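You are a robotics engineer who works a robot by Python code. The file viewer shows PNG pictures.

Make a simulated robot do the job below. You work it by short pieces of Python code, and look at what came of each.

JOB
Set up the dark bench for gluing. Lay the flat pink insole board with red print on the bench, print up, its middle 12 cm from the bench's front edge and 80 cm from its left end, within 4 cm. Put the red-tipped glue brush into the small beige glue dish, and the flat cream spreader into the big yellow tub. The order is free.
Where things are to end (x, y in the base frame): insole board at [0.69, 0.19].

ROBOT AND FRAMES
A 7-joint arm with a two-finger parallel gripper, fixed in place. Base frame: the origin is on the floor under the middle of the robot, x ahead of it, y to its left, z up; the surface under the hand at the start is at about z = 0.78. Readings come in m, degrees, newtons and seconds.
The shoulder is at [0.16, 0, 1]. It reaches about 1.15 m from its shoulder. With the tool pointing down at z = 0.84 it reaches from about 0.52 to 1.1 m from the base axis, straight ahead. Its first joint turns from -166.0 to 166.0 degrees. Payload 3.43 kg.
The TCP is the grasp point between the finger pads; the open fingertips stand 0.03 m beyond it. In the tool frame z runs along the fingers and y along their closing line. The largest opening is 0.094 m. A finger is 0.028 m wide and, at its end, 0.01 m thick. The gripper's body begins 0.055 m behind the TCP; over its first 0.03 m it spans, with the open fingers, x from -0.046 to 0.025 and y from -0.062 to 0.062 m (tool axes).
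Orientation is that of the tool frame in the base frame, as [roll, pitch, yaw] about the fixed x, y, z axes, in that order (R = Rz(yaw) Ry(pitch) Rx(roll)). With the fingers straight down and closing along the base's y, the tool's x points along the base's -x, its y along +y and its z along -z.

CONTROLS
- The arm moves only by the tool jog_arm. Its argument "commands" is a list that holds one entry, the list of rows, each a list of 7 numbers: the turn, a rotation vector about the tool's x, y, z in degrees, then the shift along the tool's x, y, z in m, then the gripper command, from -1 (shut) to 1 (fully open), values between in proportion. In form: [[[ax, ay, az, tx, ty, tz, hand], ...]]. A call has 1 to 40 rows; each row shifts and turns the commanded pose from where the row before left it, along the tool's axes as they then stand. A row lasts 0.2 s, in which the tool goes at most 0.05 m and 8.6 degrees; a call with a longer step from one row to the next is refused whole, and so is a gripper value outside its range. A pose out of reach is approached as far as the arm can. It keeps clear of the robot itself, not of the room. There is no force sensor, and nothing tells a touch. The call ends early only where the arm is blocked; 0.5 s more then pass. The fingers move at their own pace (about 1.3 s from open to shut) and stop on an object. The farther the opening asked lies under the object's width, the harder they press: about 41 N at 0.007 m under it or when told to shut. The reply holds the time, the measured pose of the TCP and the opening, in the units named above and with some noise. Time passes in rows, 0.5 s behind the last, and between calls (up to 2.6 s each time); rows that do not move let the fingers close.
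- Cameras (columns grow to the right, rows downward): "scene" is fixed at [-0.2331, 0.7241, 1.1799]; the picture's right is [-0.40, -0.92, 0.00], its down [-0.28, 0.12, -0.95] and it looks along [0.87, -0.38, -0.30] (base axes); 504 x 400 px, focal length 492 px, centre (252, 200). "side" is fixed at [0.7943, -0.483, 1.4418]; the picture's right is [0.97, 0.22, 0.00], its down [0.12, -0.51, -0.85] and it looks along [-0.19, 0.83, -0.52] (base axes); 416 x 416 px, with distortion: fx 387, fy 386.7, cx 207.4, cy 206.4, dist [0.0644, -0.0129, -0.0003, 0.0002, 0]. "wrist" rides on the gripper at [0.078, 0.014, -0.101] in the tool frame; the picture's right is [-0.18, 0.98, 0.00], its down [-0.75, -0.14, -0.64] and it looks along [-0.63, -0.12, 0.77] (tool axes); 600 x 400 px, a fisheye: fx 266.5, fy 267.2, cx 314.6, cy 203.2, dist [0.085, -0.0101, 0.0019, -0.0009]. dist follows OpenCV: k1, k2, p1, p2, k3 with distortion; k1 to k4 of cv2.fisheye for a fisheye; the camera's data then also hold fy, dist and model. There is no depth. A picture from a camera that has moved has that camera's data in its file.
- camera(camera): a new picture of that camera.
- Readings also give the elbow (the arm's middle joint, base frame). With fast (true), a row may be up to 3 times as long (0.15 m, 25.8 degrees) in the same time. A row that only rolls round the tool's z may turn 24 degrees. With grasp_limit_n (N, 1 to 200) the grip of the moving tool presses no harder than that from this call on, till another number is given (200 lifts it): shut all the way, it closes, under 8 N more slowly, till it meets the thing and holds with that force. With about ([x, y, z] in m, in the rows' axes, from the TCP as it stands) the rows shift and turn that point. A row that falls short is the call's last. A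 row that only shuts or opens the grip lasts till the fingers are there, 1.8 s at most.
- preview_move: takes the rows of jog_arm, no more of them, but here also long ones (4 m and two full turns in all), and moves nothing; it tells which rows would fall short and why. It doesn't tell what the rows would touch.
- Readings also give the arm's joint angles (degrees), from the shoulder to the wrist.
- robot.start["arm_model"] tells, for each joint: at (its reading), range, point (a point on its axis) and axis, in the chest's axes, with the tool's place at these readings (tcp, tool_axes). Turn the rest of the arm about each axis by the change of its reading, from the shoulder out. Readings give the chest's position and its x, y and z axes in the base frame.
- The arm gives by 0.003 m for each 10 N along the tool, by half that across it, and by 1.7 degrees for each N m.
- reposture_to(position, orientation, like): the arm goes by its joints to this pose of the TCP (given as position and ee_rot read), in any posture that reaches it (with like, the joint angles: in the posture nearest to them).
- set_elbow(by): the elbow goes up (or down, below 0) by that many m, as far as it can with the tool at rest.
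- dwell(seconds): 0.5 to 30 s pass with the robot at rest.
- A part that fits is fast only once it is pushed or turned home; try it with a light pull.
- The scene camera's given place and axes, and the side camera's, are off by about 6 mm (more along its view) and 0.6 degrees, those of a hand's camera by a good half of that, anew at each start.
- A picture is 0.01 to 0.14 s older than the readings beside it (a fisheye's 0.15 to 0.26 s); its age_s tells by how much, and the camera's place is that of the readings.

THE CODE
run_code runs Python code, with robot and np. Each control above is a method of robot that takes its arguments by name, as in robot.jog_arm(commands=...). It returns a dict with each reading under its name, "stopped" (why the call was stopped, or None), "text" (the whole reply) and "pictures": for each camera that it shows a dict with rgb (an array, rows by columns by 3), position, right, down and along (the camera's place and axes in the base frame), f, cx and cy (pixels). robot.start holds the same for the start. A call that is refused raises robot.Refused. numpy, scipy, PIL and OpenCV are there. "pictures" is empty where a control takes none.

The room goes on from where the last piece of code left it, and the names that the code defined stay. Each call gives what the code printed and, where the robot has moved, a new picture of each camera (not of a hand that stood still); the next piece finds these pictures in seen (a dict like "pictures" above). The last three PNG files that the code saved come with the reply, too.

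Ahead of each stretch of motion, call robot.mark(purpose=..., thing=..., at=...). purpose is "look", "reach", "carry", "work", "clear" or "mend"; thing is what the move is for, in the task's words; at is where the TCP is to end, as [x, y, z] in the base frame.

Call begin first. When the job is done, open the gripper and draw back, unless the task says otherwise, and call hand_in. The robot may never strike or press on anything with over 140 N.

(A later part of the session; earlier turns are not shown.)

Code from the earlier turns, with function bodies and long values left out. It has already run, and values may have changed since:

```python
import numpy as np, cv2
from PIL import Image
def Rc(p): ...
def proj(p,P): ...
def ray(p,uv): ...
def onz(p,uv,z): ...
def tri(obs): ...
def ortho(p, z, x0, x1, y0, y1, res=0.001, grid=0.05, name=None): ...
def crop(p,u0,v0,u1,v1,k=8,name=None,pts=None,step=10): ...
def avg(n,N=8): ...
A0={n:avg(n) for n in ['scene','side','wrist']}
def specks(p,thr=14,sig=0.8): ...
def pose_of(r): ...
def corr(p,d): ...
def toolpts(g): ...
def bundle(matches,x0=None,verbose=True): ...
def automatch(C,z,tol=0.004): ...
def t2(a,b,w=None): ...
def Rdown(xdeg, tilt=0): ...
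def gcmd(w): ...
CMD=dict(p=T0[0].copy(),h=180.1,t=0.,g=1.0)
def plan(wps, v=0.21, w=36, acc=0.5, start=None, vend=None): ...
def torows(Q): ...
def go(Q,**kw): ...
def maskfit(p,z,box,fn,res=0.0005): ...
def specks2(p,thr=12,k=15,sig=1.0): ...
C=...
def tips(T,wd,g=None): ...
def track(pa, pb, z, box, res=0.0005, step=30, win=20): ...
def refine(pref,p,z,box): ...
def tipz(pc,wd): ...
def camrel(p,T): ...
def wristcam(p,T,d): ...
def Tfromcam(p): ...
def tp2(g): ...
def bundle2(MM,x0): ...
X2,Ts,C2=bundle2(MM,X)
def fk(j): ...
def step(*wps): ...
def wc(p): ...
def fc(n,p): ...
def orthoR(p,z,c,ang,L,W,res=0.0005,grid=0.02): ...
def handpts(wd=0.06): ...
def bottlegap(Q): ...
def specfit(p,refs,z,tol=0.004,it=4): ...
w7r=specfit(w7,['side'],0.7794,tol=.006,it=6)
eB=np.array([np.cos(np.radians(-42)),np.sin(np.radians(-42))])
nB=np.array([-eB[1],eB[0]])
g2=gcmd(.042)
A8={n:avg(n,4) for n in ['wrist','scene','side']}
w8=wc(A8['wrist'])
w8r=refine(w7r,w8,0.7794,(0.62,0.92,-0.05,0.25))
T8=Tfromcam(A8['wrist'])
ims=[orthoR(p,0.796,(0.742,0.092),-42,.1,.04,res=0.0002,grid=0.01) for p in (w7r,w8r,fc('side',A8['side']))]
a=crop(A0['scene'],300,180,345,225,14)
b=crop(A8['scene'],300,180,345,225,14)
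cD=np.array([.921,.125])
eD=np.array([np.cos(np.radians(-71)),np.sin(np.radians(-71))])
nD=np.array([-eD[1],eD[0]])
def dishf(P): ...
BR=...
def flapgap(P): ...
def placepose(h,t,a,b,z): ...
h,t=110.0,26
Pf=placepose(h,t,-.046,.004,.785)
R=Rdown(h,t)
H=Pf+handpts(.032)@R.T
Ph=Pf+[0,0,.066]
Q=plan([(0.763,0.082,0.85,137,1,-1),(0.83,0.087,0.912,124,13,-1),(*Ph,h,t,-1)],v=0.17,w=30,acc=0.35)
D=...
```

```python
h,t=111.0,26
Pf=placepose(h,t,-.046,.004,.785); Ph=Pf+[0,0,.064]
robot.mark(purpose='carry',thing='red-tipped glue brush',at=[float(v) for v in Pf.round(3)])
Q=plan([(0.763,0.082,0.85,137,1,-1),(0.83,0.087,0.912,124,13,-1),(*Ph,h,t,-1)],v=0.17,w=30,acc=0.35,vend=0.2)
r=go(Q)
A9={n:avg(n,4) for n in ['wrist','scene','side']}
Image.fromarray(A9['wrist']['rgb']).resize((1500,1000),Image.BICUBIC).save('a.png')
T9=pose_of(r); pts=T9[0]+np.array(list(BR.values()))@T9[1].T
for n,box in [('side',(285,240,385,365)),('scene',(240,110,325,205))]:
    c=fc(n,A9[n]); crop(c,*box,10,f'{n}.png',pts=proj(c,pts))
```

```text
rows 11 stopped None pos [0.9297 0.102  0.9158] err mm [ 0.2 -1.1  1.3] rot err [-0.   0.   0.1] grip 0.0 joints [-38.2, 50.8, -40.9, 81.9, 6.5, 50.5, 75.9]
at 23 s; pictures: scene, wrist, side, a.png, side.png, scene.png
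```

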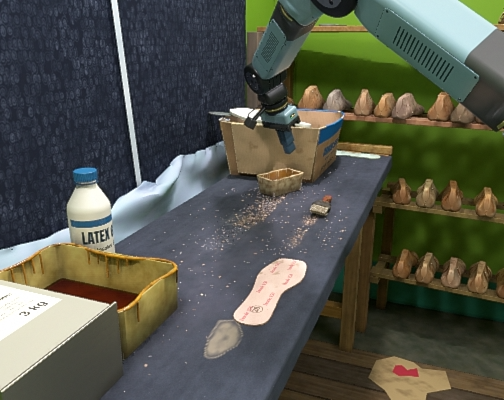

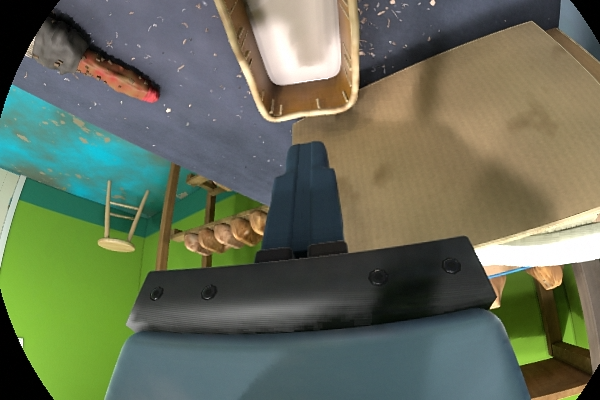

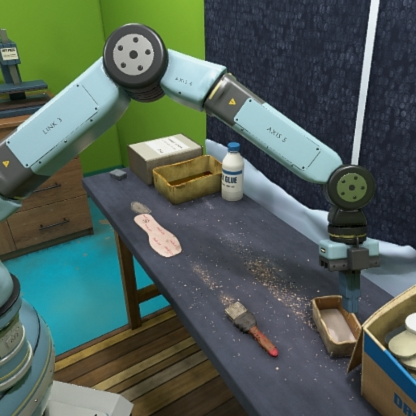

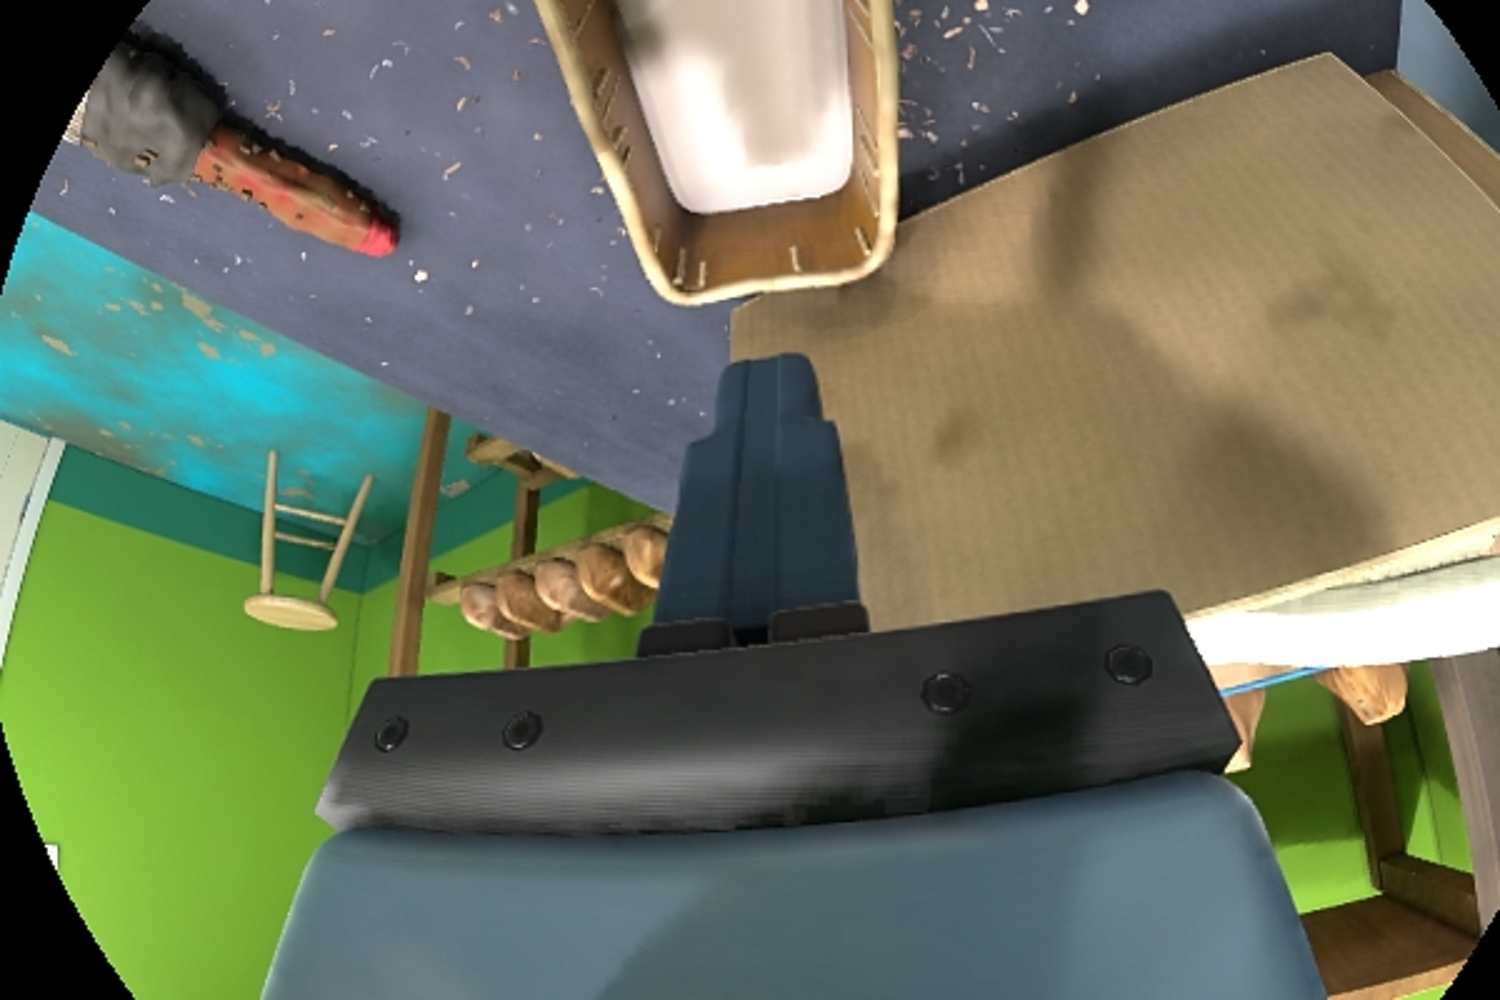

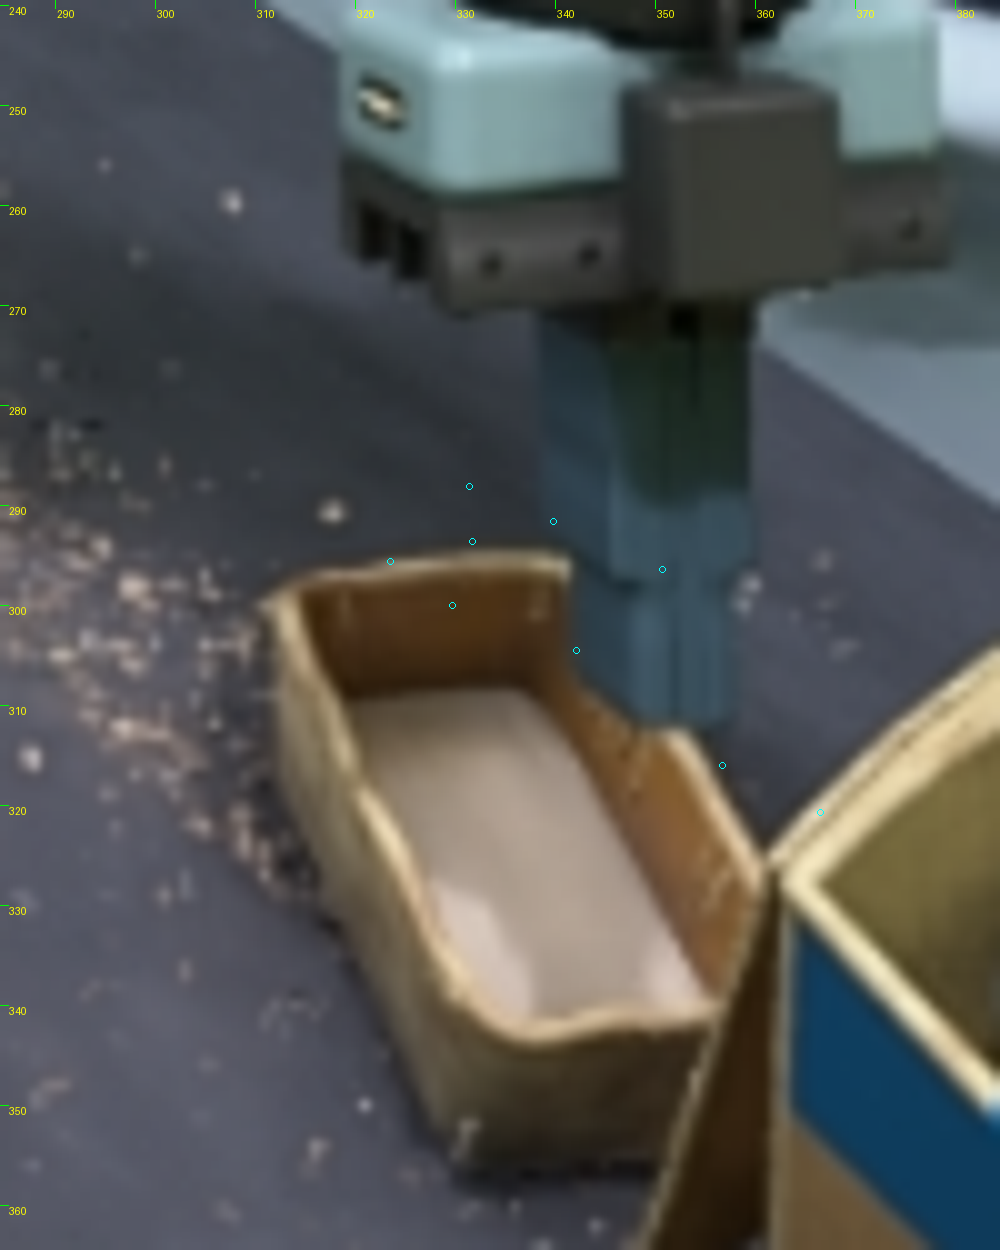

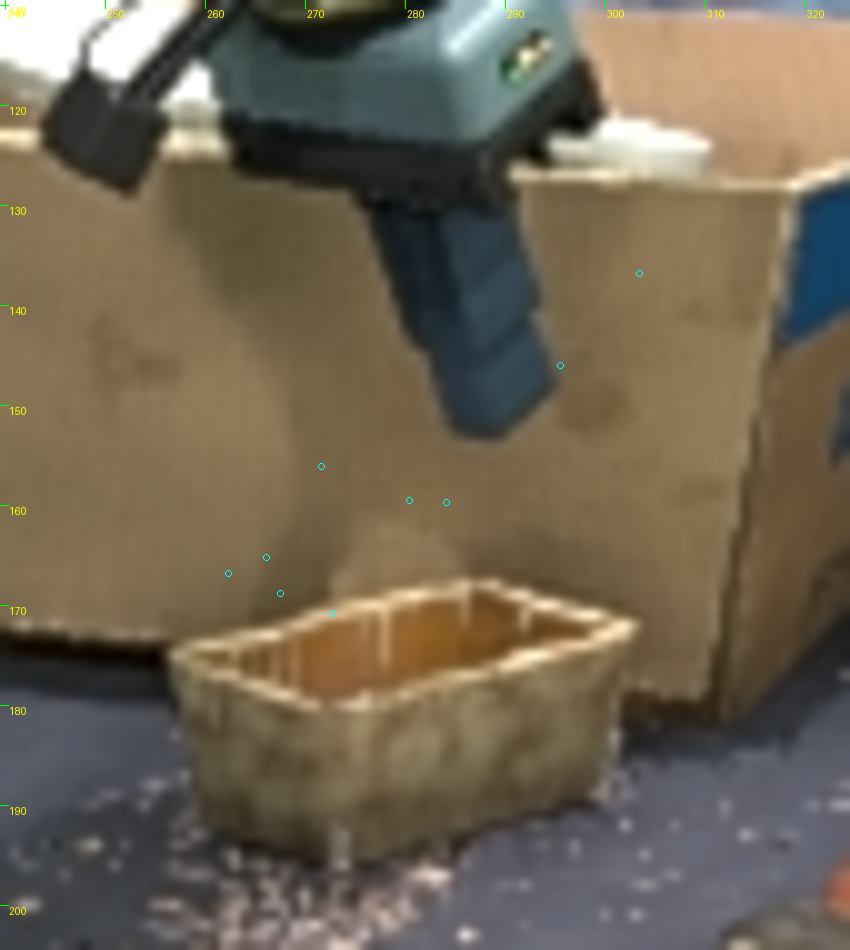

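```python
w9=wc(A9['wrist']); w9r=specfit(w9,['side'],0.7794,tol=.005,it=5)
s9=fc('side',A9['side']); c9=fc('scene',A9['scene'])
ims=[orthoR(p,0.792,(0.742,0.092),-42,.11,.04,res=0.0002,grid=0.01) for p in (C['side'],s9,w9r)]
Image.fromarray(np.vstack(ims)).save('a.png')
a=crop(A0['scene'],300,180,345,225,14); b=crop(A9['scene'],300,180,345,225,14); Image.fromarray(np.hstack([a,b])).save('b.png')
ims=[orthoR(p,0.8285,(0.921,0.125),-71,.11,.06,res=0.0003,grid=0.01) for p in (w9r,w7r,s9,c9)]
Image.fromarray(np.vstack([np.hstack(ims[:2]),np.hstack(ims[2:])])).save('c.png')
```

```text
20 rms 0.54 shift [-2.4  1.3 -1.4] [ 0.02  0.02 -0.11]
at 23 s; pictures: a.png, b.png, c.png
```

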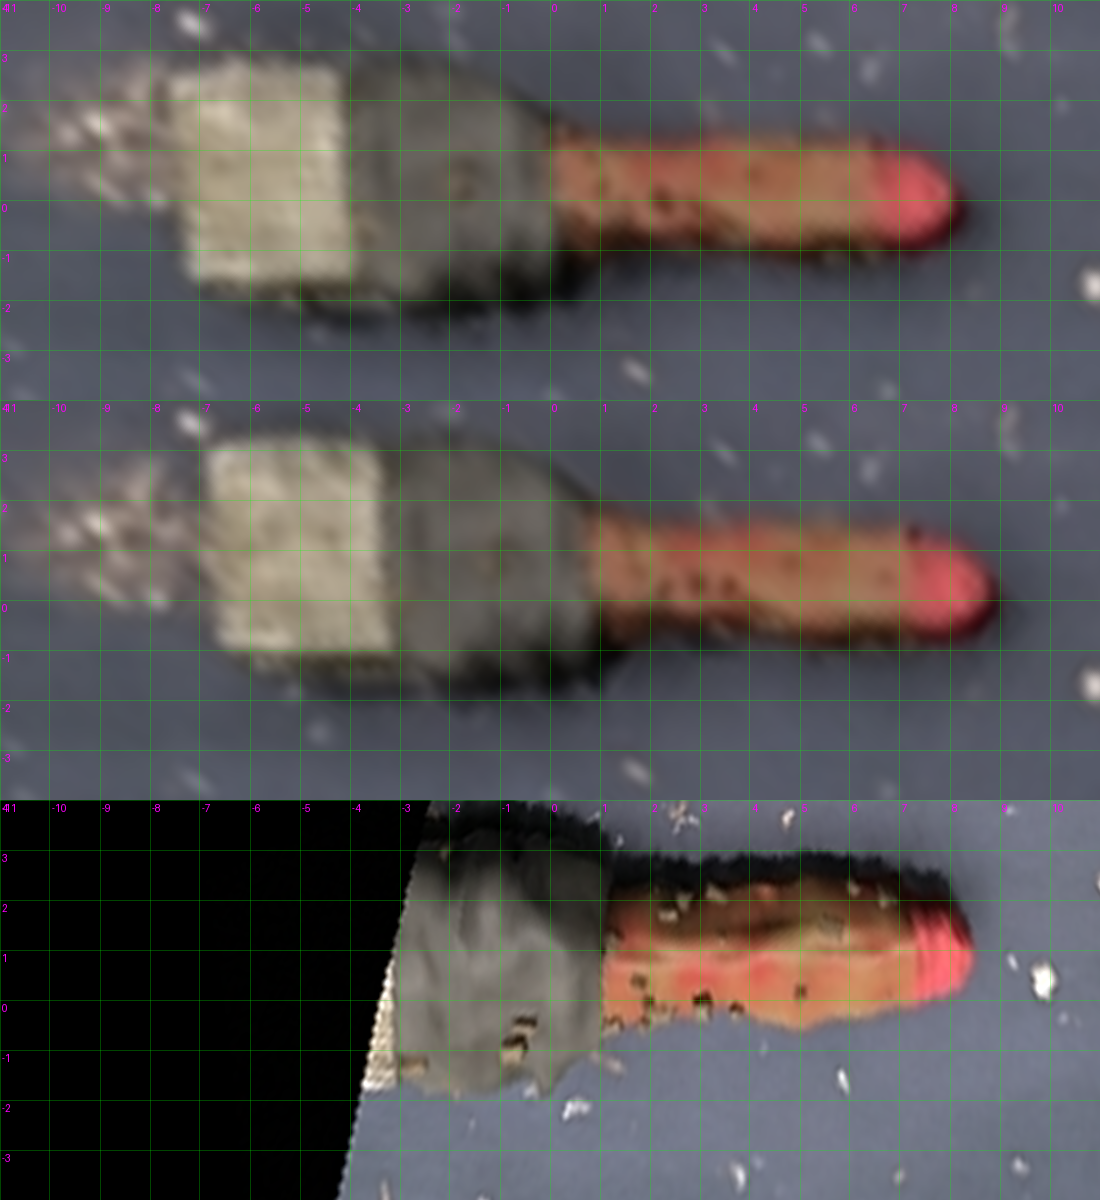

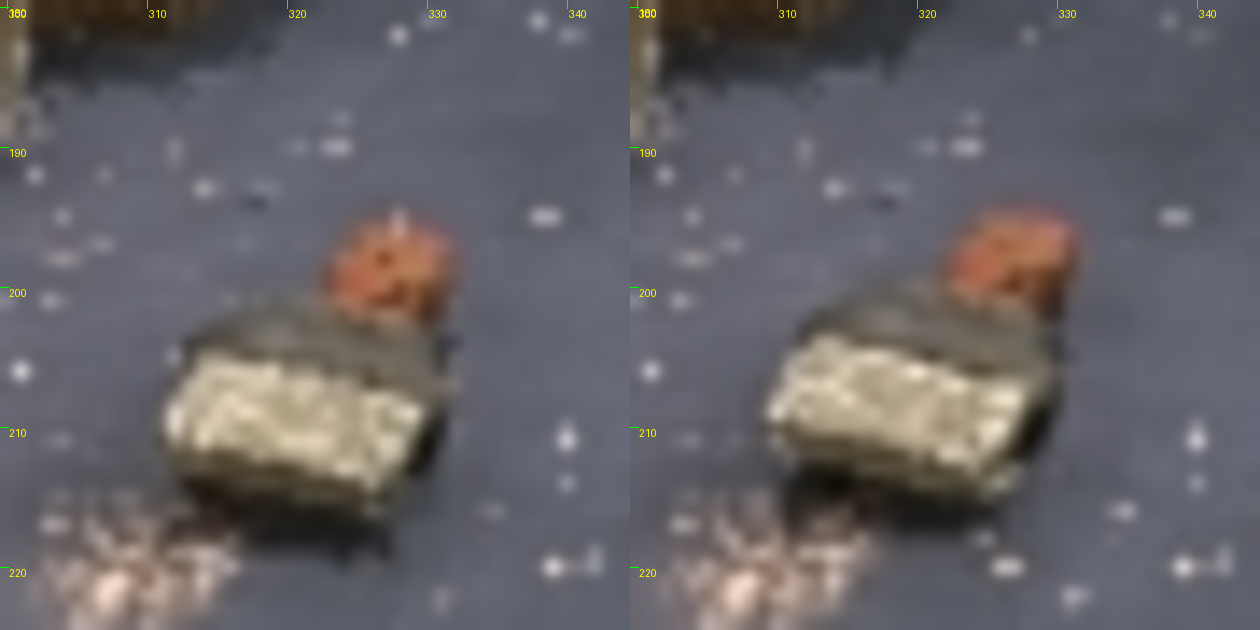

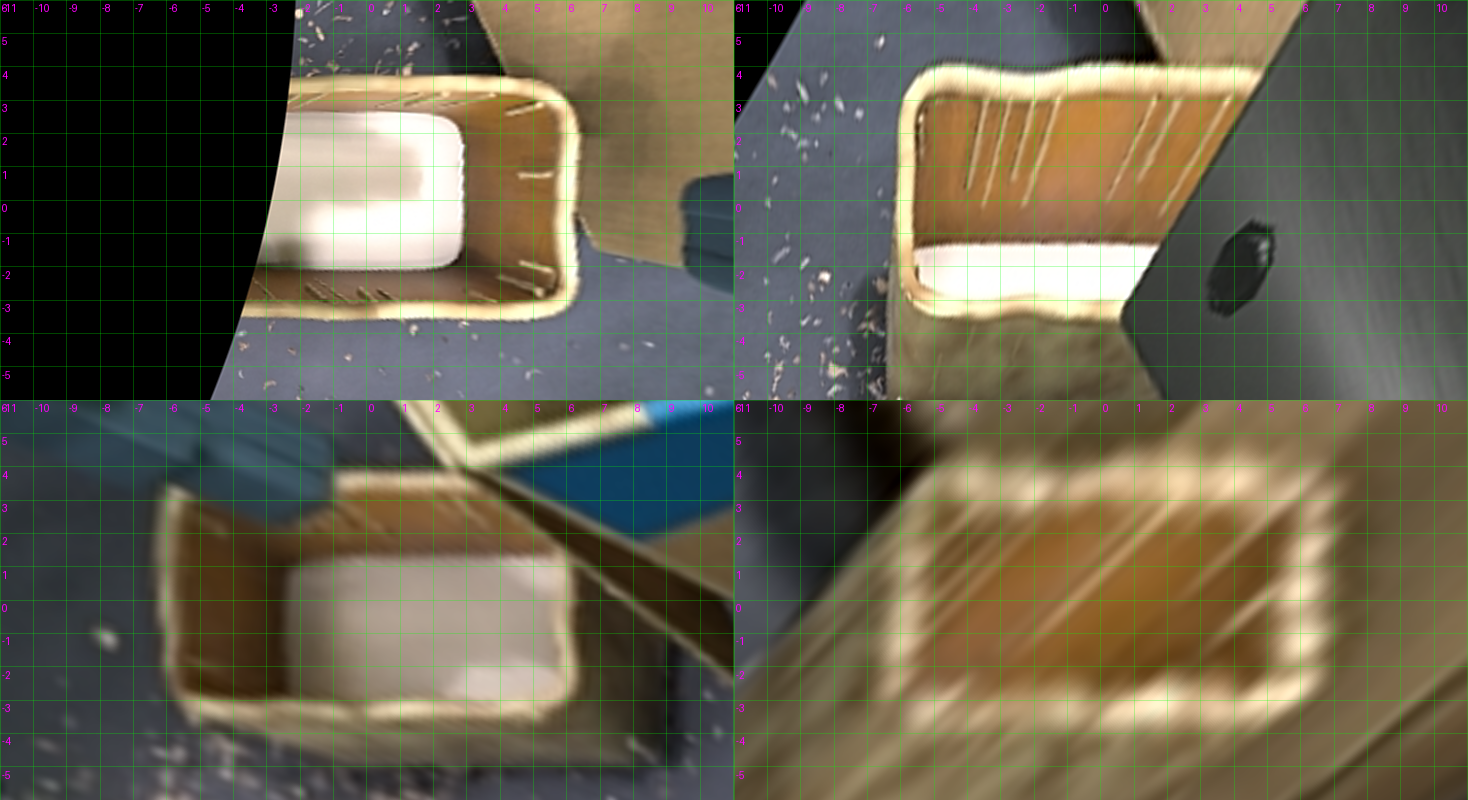

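```python
G=np.array([.742,.092])+0.0455*eB+0.0063*nB; print(G)
g=gcmd(.044)
Q=plan([(0.85,0.085,0.905,124,13,gcmd(.03)),(G[0]+.004,G[1]+.001,0.85,136.5,0.8,g),(G[0],G[1],0.8095,137.3,0,g)],v=0.19,w=34,acc=0.45,vend=0.15)
gaps=[flapgap(q[:3]+handpts((q[5]+1)*.047)@Rdown(q[3],q[4]).T).min().round(3) for q in Q]; print(Q.round(3),gaps)
assert min(gaps)>0.025
robot.mark(purpose='mend',thing='red-tipped glue brush',at=[float(G[0]),float(G[1]),0.81])
r=go(Q)
A10={n:avg(n,4) for n in ['wrist']}
w10=wc(A10['wrist']); w10r=refine(w7r,w10,0.7794,(0.62,0.92,-0.05,0.25))
T10=pose_of(r)
Image.fromarray(orthoR(w10r,0.789,(0.742,0.092),-42,.11,.04,res=0.0002,grid=0.01)).save('a.png')
crop(A10['wrist'],220,60,410,250,6,'b.png')
```

```text
[0.78002861 0.06623637]
[[ 9.30000e-01  1.03000e-01  9.15000e-01  1.11000e+02  2.60000e+01
  -1.00000e+00]
 [ 9.22000e-01  1.01000e-01  9.14000e-01  1.12189e+02  2.47980e+01
  -9.27000e-01]
 [ 9.01000e-01  9.70000e-02  9.13000e-01  1.15469e+02  2.14940e+01
  -7.38000e-01]
 [ 8.73000e-01  9.10000e-02  9.09000e-01  1.20071e+02  1.68950e+01
  -5.11000e-01]
 [ 8.46000e-01  8.40000e-02  9.04000e-01  1.24711e+02  1.22990e+01
  -3.40000e-01]
 [ 8.21000e-01  7.70000e-02  8.92000e-01  1.29303e+02  7.80900e+00
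  -2.14000e-01]
 [ 8.00000e-01  7.20000e-02  8.76000e-01  1.33295e+02  3.92500e+00
  -1.21000e-01]
 [ 7.86000e-01  6.80000e-02  8.56000e-01  1.36134e+02  1.16100e+00
  -6.70000e-02]
 [ 7.82000e-01  6.70000e-02  8.36000e-01  1.36946e+02  3.54000e-01
  -6.40000e-02]
 [ 7.80000e-01  6.60000e-02  8.22000e-01  1.37221e+02  8.00000e-02
  -6.40000e-02]
 [ 7.80000e-01  6.60000e-02  8.13000e-01  1.37293e+02  7.00000e-03
  -6.40000e-02]
 [ 7.80000e-01  6.60000e-02  8.10000e-01  1.37300e+02 -0.00000e+00
  -6.40000e-02]] [np.float64(0.038), np.float64(0.042), np.float64(0.052), np.float64(0.066), np.float64(0.08), np.float64(0.092), np.float64(0.102), np.float64(0.104), np.float64(0.102), np.float64(0.101), np.float64(0.1), np.float64(0.099)]
rows 11 stopped None pos [0.7794 0.065  0.8102] err mm [-0.6 -1.2  0.7] rot err [ 0.07  0.07 -0.3 ] grip 0.0442 joints [-17.5, 39.4, -15.2, 108.2, 17.3, 34.5, 34.3]
22 rms 0.37 shift mm [0.06 1.66 2.21] rot [-0.    0.22 -0.02]
at 26 s; pictures: scene, wrist, side, a.png, b.png
```

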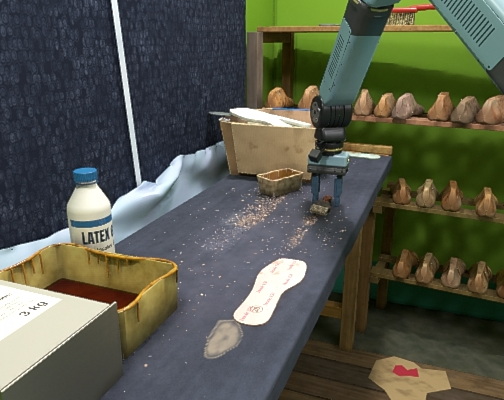

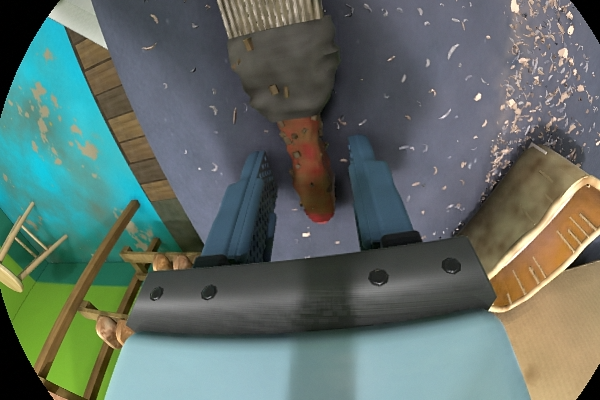

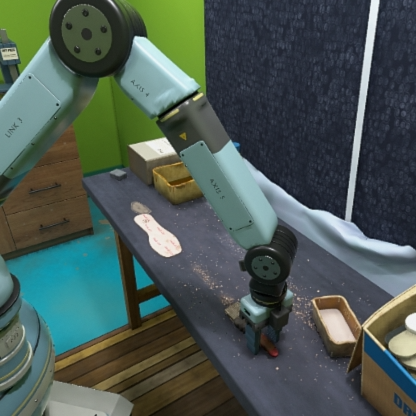

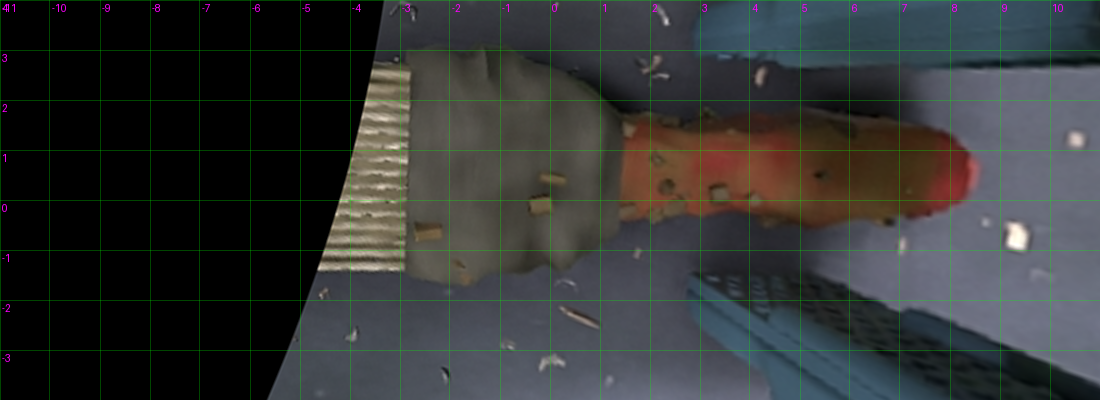

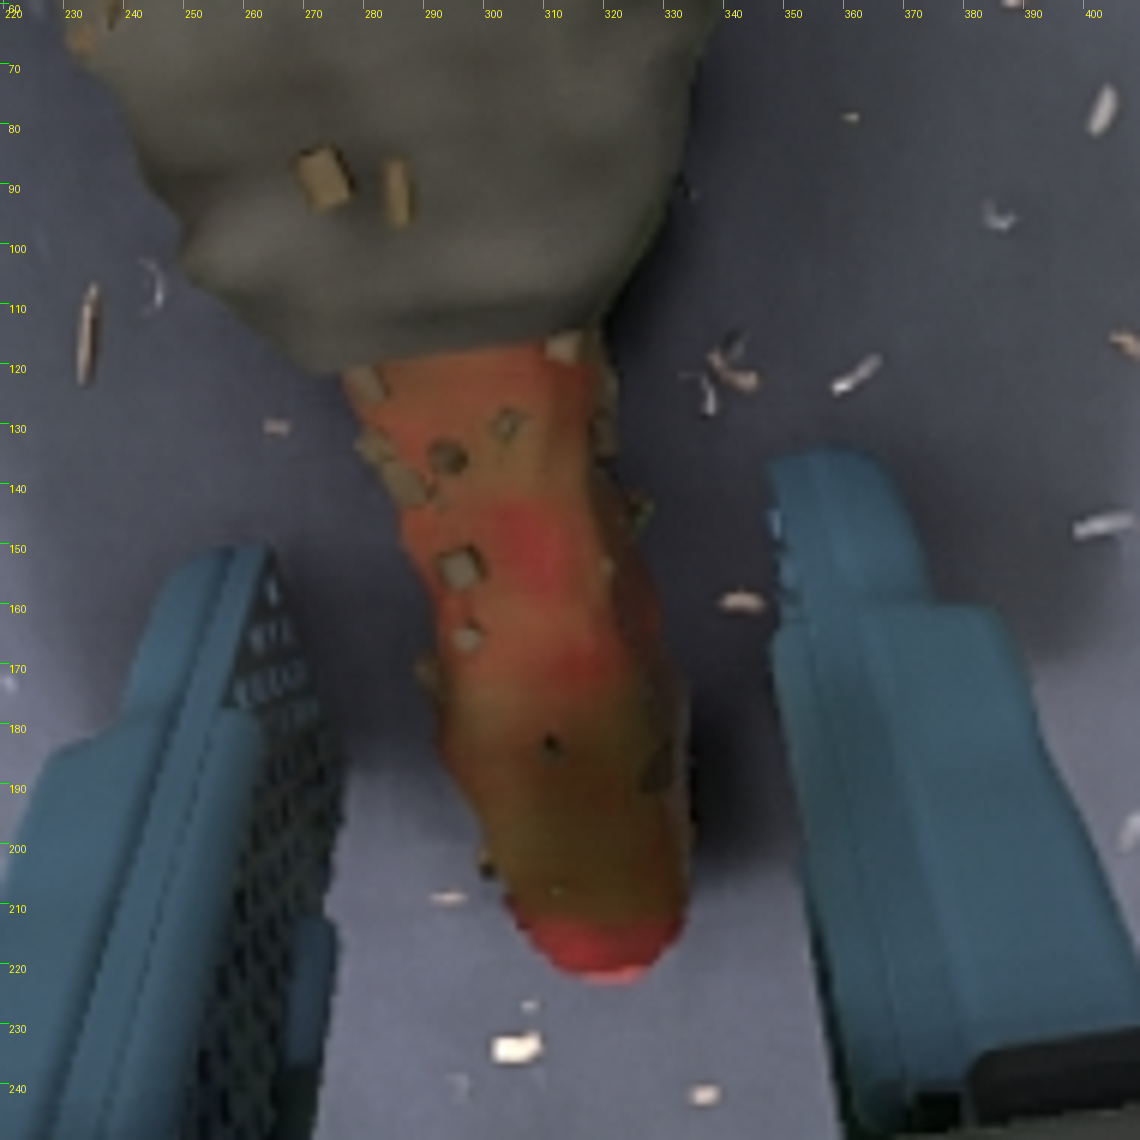

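```python
r=go(step((G[0],G[1],0.8095,137.3,0,-1)),grasp_limit_n=200)
A11={'wrist':r['pictures']['wrist']} if r['pictures'] else {'wrist':avg('wrist',2)}
assert 0.012<r['grip_width']<0.026
robot.mark(purpose='carry',thing='red-tipped glue brush',at=[0.935,0.087,0.86])
Q=plan([(G[0]+.002,G[1]+.001,0.85,137,0,-1)],v=0.1,acc=0.2,vend=0.2)
r=go(Q)
A12={n:avg(n,4) for n in ['wrist','scene','side']}
a=crop(A11['wrist'],200,0,410,260,4); b=crop(A12['wrist'],200,0,410,260,4); Image.fromarray(np.hstack([a,b])).save('a.png')
crop(A12['scene'],295,155,355,225,12,'b.png'); crop(A12['side'],210,270,300,365,10,'c.png')
```

```text
rows 1 stopped None pos [0.7793 0.0646 0.8103] err mm [-0.7 -1.6  0.8] rot err [ 0.14  0.15 -0.3 ] grip 0.0215 joints [-17.5, 39.4, -15.1, 108.2, 17.3, 34.6, 34.3]
rows 5 stopped None pos [0.7825 0.0665 0.8505] err mm [ 0.5 -0.7  0.5] rot err [0.06 0.21 0.  ] grip 0.0214 joints [-18.6, 36.2, -16.5, 107.4, 15.9, 38.7, 35.6]
at 28 s; pictures: scene, wrist, side, a.png, b.png, c.png
```

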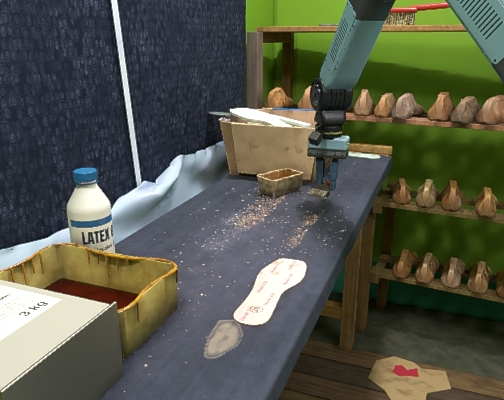

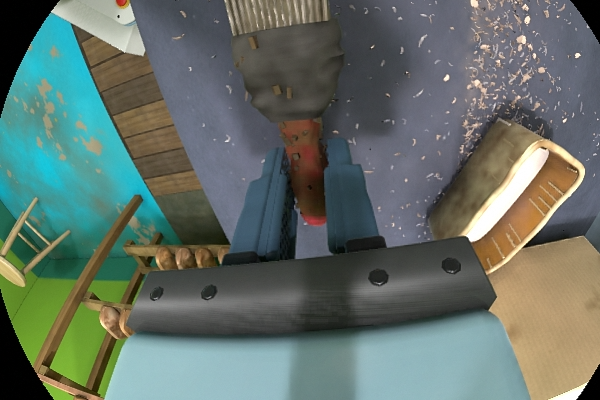

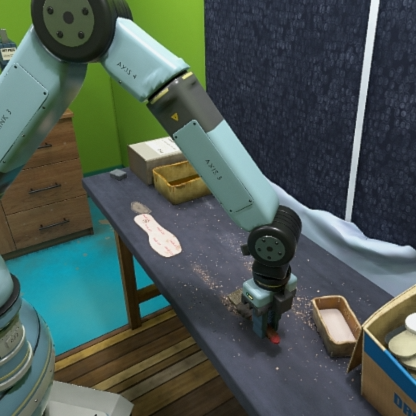

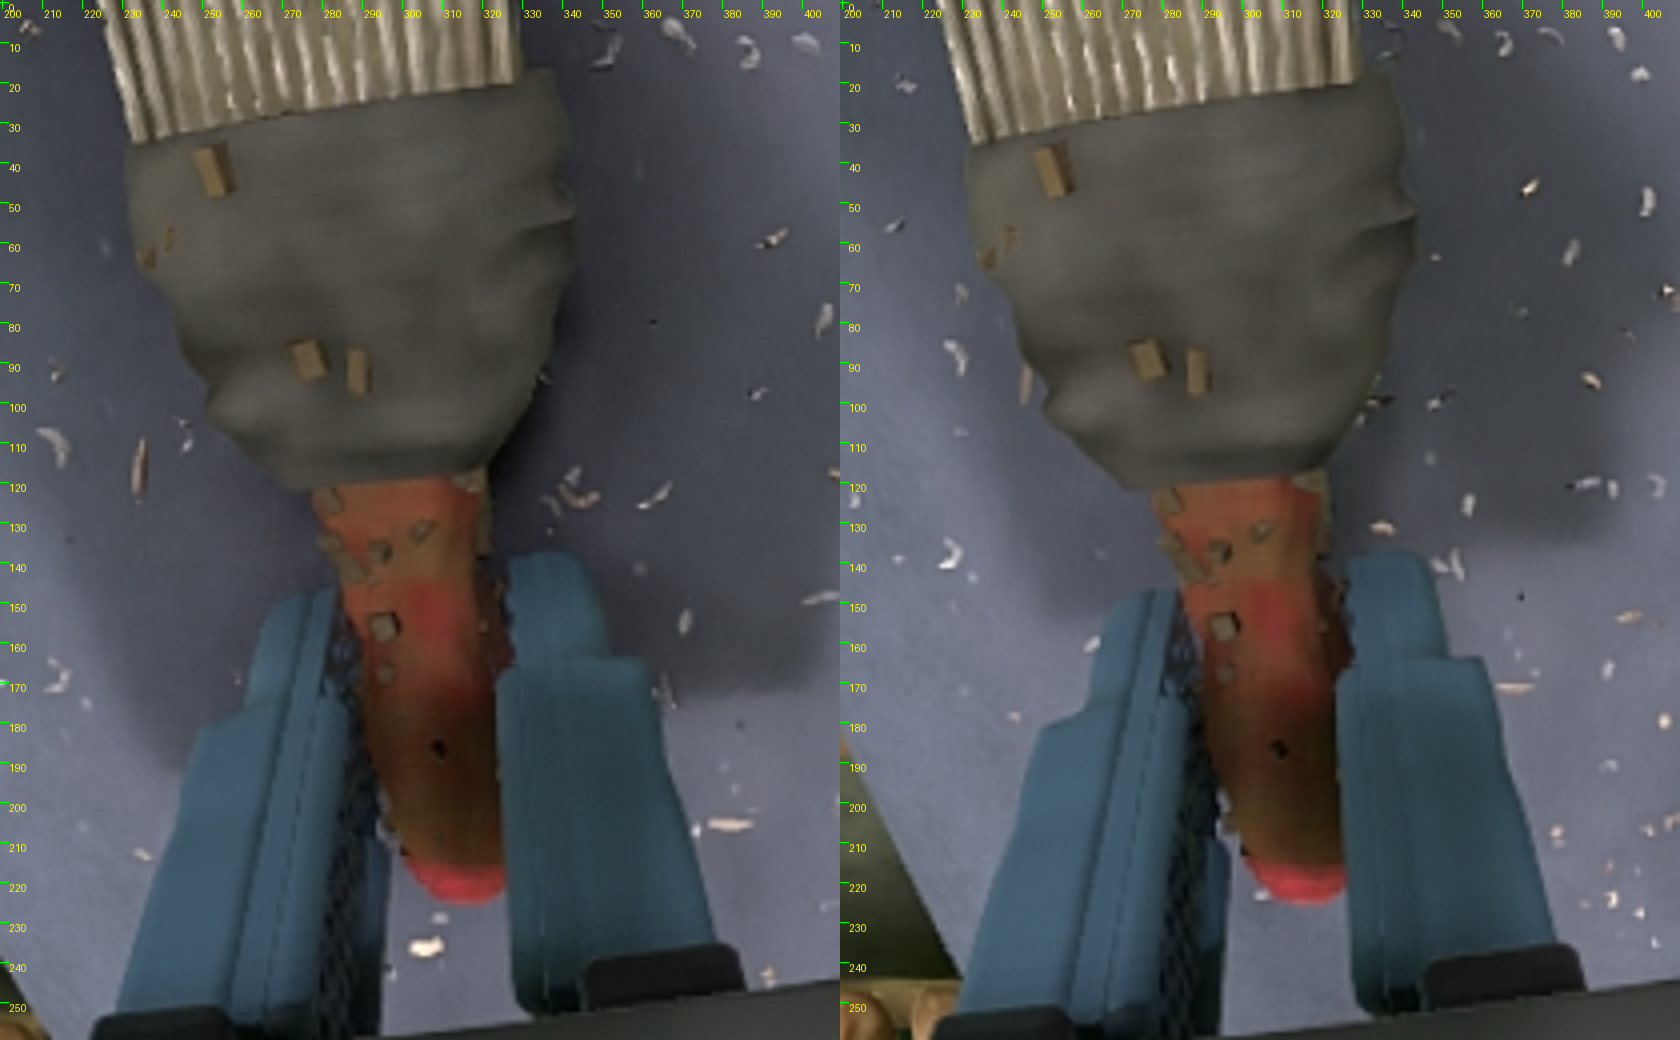

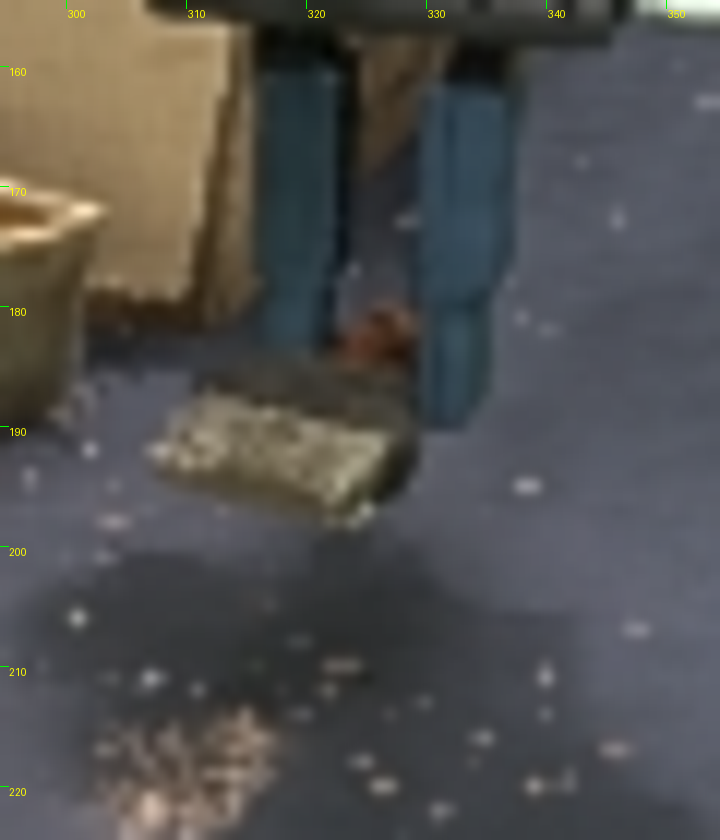

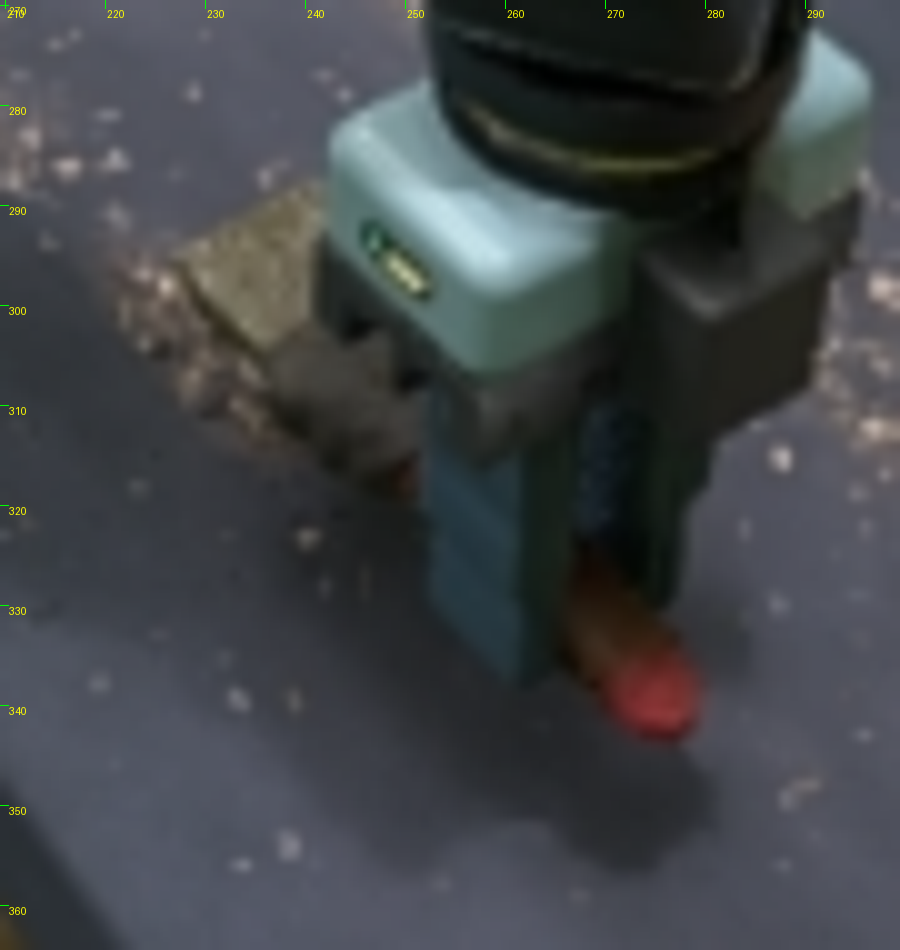

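```python
T12=(CMD['p']+[0,0,.0003],Rdown(CMD['h'],0))
s12=fc('side',A12['side']); c12=fc('scene',A12['scene']); w12=wristcam(A12['wrist'],T12,X2[12:18])
def intool(P,T): return (T[1].T@(P-T[0])).round(4)
for nm,ob in [('near corner',[(c12,(323.3,196.3)),(s12,(226.3,295.6))]),('far corner',[(c12,(307.3,192.3)),(s12,(239.5,287.7))]),
              ('ferrule near',[(c12,(327,191)),(s12,(236,304.8)),(w12,(232.5,35))]),('ferrule far',[(c12,(311.3,187.3)),(w12,(330,19.5))])]:
    P,rs=tri([(c,np.array(u,float)) for c,u in ob]); print(nm,intool(P,T12),rs)
print('tip',intool(onz(s12,(276,340.5),T12[0][2]-.0235),T12))
Image.fromarray(orthoR(w12,T12[0][2]-0.021,T12[0][:2],-43,.12,.04,res=0.0002,grid=0.01)).save('a.png')
```

```text
near corner [ 0.1096 -0.0158  0.0173] [array([0.1, 0.1]), array([ 0.1, -0.1])]
far corner [0.1093 0.0212 0.0123] [array([0.5, 0.4]), array([ 0.5, -0.5])]
ferrule near [ 0.0743 -0.017   0.0146] [array([-0.1,  0.1]), array([-0. , -0.1]), array([-0.6,  0.7])]
ferrule far [0.0723 0.0214 0.0097] [array([-0.1, -0. ]), array([-0.3,  0.1])]
tip [-0.0355 -0.0045  0.0235]
at 28 s; pictures: a.png
```

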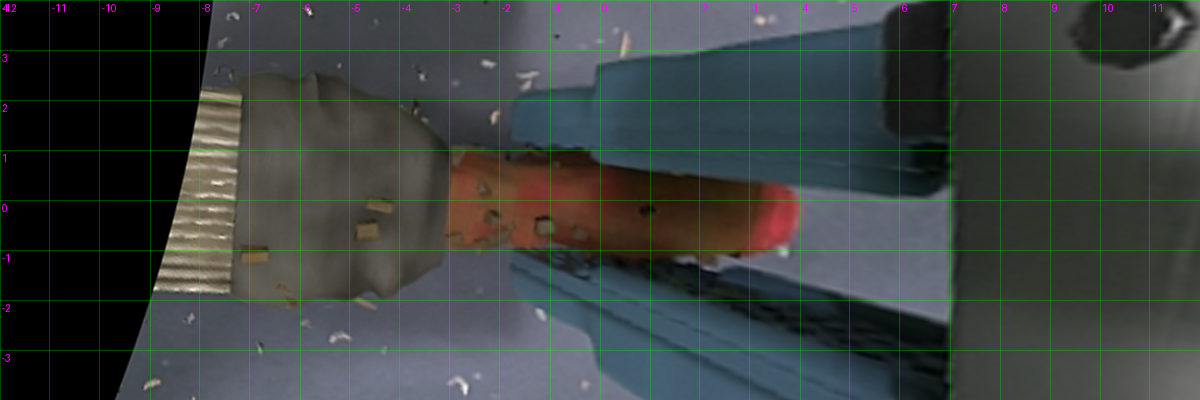

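```python
BR=dict(bb=(.1095,.0027,.022),bbl=(.1095,.0212,.0195),bbr=(.1095,-.0158,.0245),bt=(.1095,.0027,.0148),fl=(.06,.025,.018),fr=(.065,-.021,.022),fu=(.055,.002,.030),hu=(-.006,0,.030),tip=(-.042,-.002,.0235))
h,t=110.0,29
Pf=placepose(h,t,-.046,.003,.7855); print(Pf); R=Rdown(h,t)
for k,v in BR.items(): P=Pf+R@np.array(v); print(k,dishf(P).round(4),'flap',flapgap(P).round(4))
H=Pf+handpts(.031)@R.T; print('hand flap',flapgap(H).min()); D=dishf(H); print(D[D[:,2]<.838].round(4))
Ph=Pf+[0,0,.058]
Q=plan([(0.80,0.068,0.895,132,5,-1),(0.865,0.077,0.922,120,18,-1),(*Ph,h,t,-1)],v=0.16,w=28,acc=0.3,vend=0.2)
ok=True
for q in Q:
    P=q[:3]+np.array(list(BR.values()))@Rdown(q[3],q[4]).T; D=dishf(P)
    fg=min(flapgap(P).min(),flapgap(q[:3]+handpts(.022)@Rdown(q[3],q[4]).T).min())
    print(q[:5].round(3).tolist(),'low z',D[:,2].min().round(3),'max b',D[:,1].max().round(3),'flap',fg.round(3))
    if (D[:,1].max()>-.05 and D[:,2].min()<.839) or fg<.012: ok=False
pv=robot.preview_move(commands=[torows(Q)])['text']; print(pv,ok)
if ok and 'every row is in reach' in pv:
    robot.mark(purpose='carry',thing='red-tipped glue brush',at=[float(v) for v in Pf.round(3)])
    r=go(Q)
    A13={n:avg(n,4) for n in ['wrist','scene','side']}
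    Image.fromarray(A13['wrist']['rgb']).resize((1500,1000),Image.BICUBIC).save('a.png')
    T13=pose_of(r); pts=T13[0]+np.array(list(BR.values()))@T13[1].T
    for n,box in [('side',(285,240,385,365)),('scene',(240,110,325,205))]:
        c=fc(n,A13[n]); crop(c,*box,10,f'{n}.png',pts=proj(c,pts))
```

```text
[0.93543089 0.08857452 0.85782829]
bb [[-0.046   0.003   0.7855]] flap [0.1235]
bbl [[-0.0475  0.0215  0.7877]] flap [0.1168]
bbr [[-0.0445 -0.0155  0.7833]] flap [0.1301]
bt [[-0.0495  0.0029  0.7918]] flap [0.1266]
fl [[-0.005  0.026  0.813]] flap [0.078]
fr [[-0.0067 -0.02    0.8071]] flap [0.0988]
fu [[0.0055 0.0032 0.8049]] flap [0.0775]
hu [[0.0589 0.0021 0.8345]] flap [0.0332]
tip [[8.730e-02 6.000e-04 8.576e-01]] flap [0.0109]
hand flap 0.016631196853592715
[[ 0.0343  0.0172  0.8372]
 [ 0.0341  0.0272  0.8372]
 [ 0.0412  0.0173  0.8248]
 [ 0.041   0.0273  0.8248]
 [ 0.0348 -0.0138  0.8372]
 [ 0.035  -0.0238  0.8372]
 [ 0.0417 -0.0137  0.8248]
 [ 0.0419 -0.0237  0.8248]]
[0.782, 0.067, 0.85, 137.0, 0.0] low z 0.82 max b -0.132 flap 0.101
[0.784, 0.067, 0.856, 136.457, 0.528] low z 0.826 max b -0.131 flap 0.1
[0.789, 0.067, 0.873, 134.936, 2.025] low z 0.841 max b -0.127 flap 0.098
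[0.801, 0.068, 0.896, 131.801, 5.206] low z 0.861 max b -0.117 flap 0.092
[0.818, 0.07, 0.909, 128.12, 9.113] low z 0.867 max b -0.102 flap 0.082
[0.838, 0.073, 0.918, 124.493, 13.07] low z 0.869 max b -0.085 flap 0.071
[0.86, 0.076, 0.922, 120.879, 17.039] low z 0.866 max b -0.06 flap 0.059
[0.883, 0.08, 0.922, 117.26, 20.998] low z 0.86 max b -0.033 flap 0.046
[0.904, 0.083, 0.921, 114.145, 24.422] low z 0.853 max b -0.009 flap 0.034
[0.921, 0.086, 0.919, 111.9, 26.898] low z 0.847 max b 0.01 flap 0.025
[0.931, 0.088, 0.917, 110.52, 28.424] low z 0.843 max b 0.022 flap 0.02
[0.935, 0.089, 0.916, 110.0, 29.0] low z 0.841 max b 0.026 flap 0.017
every row is in reach True
rows 11 stopped None pos [0.9346 0.088  0.9172] err mm [-0.8 -0.6  1.4] rot err [0.28 0.1  0.1 ] grip 0.0214 joints [-38.6, 51.8, -42.5, 81.8, 4.9, 49.8, 77.4]
at 31 s; pictures: scene, wrist, side, a.png, side.png, scene.png
```

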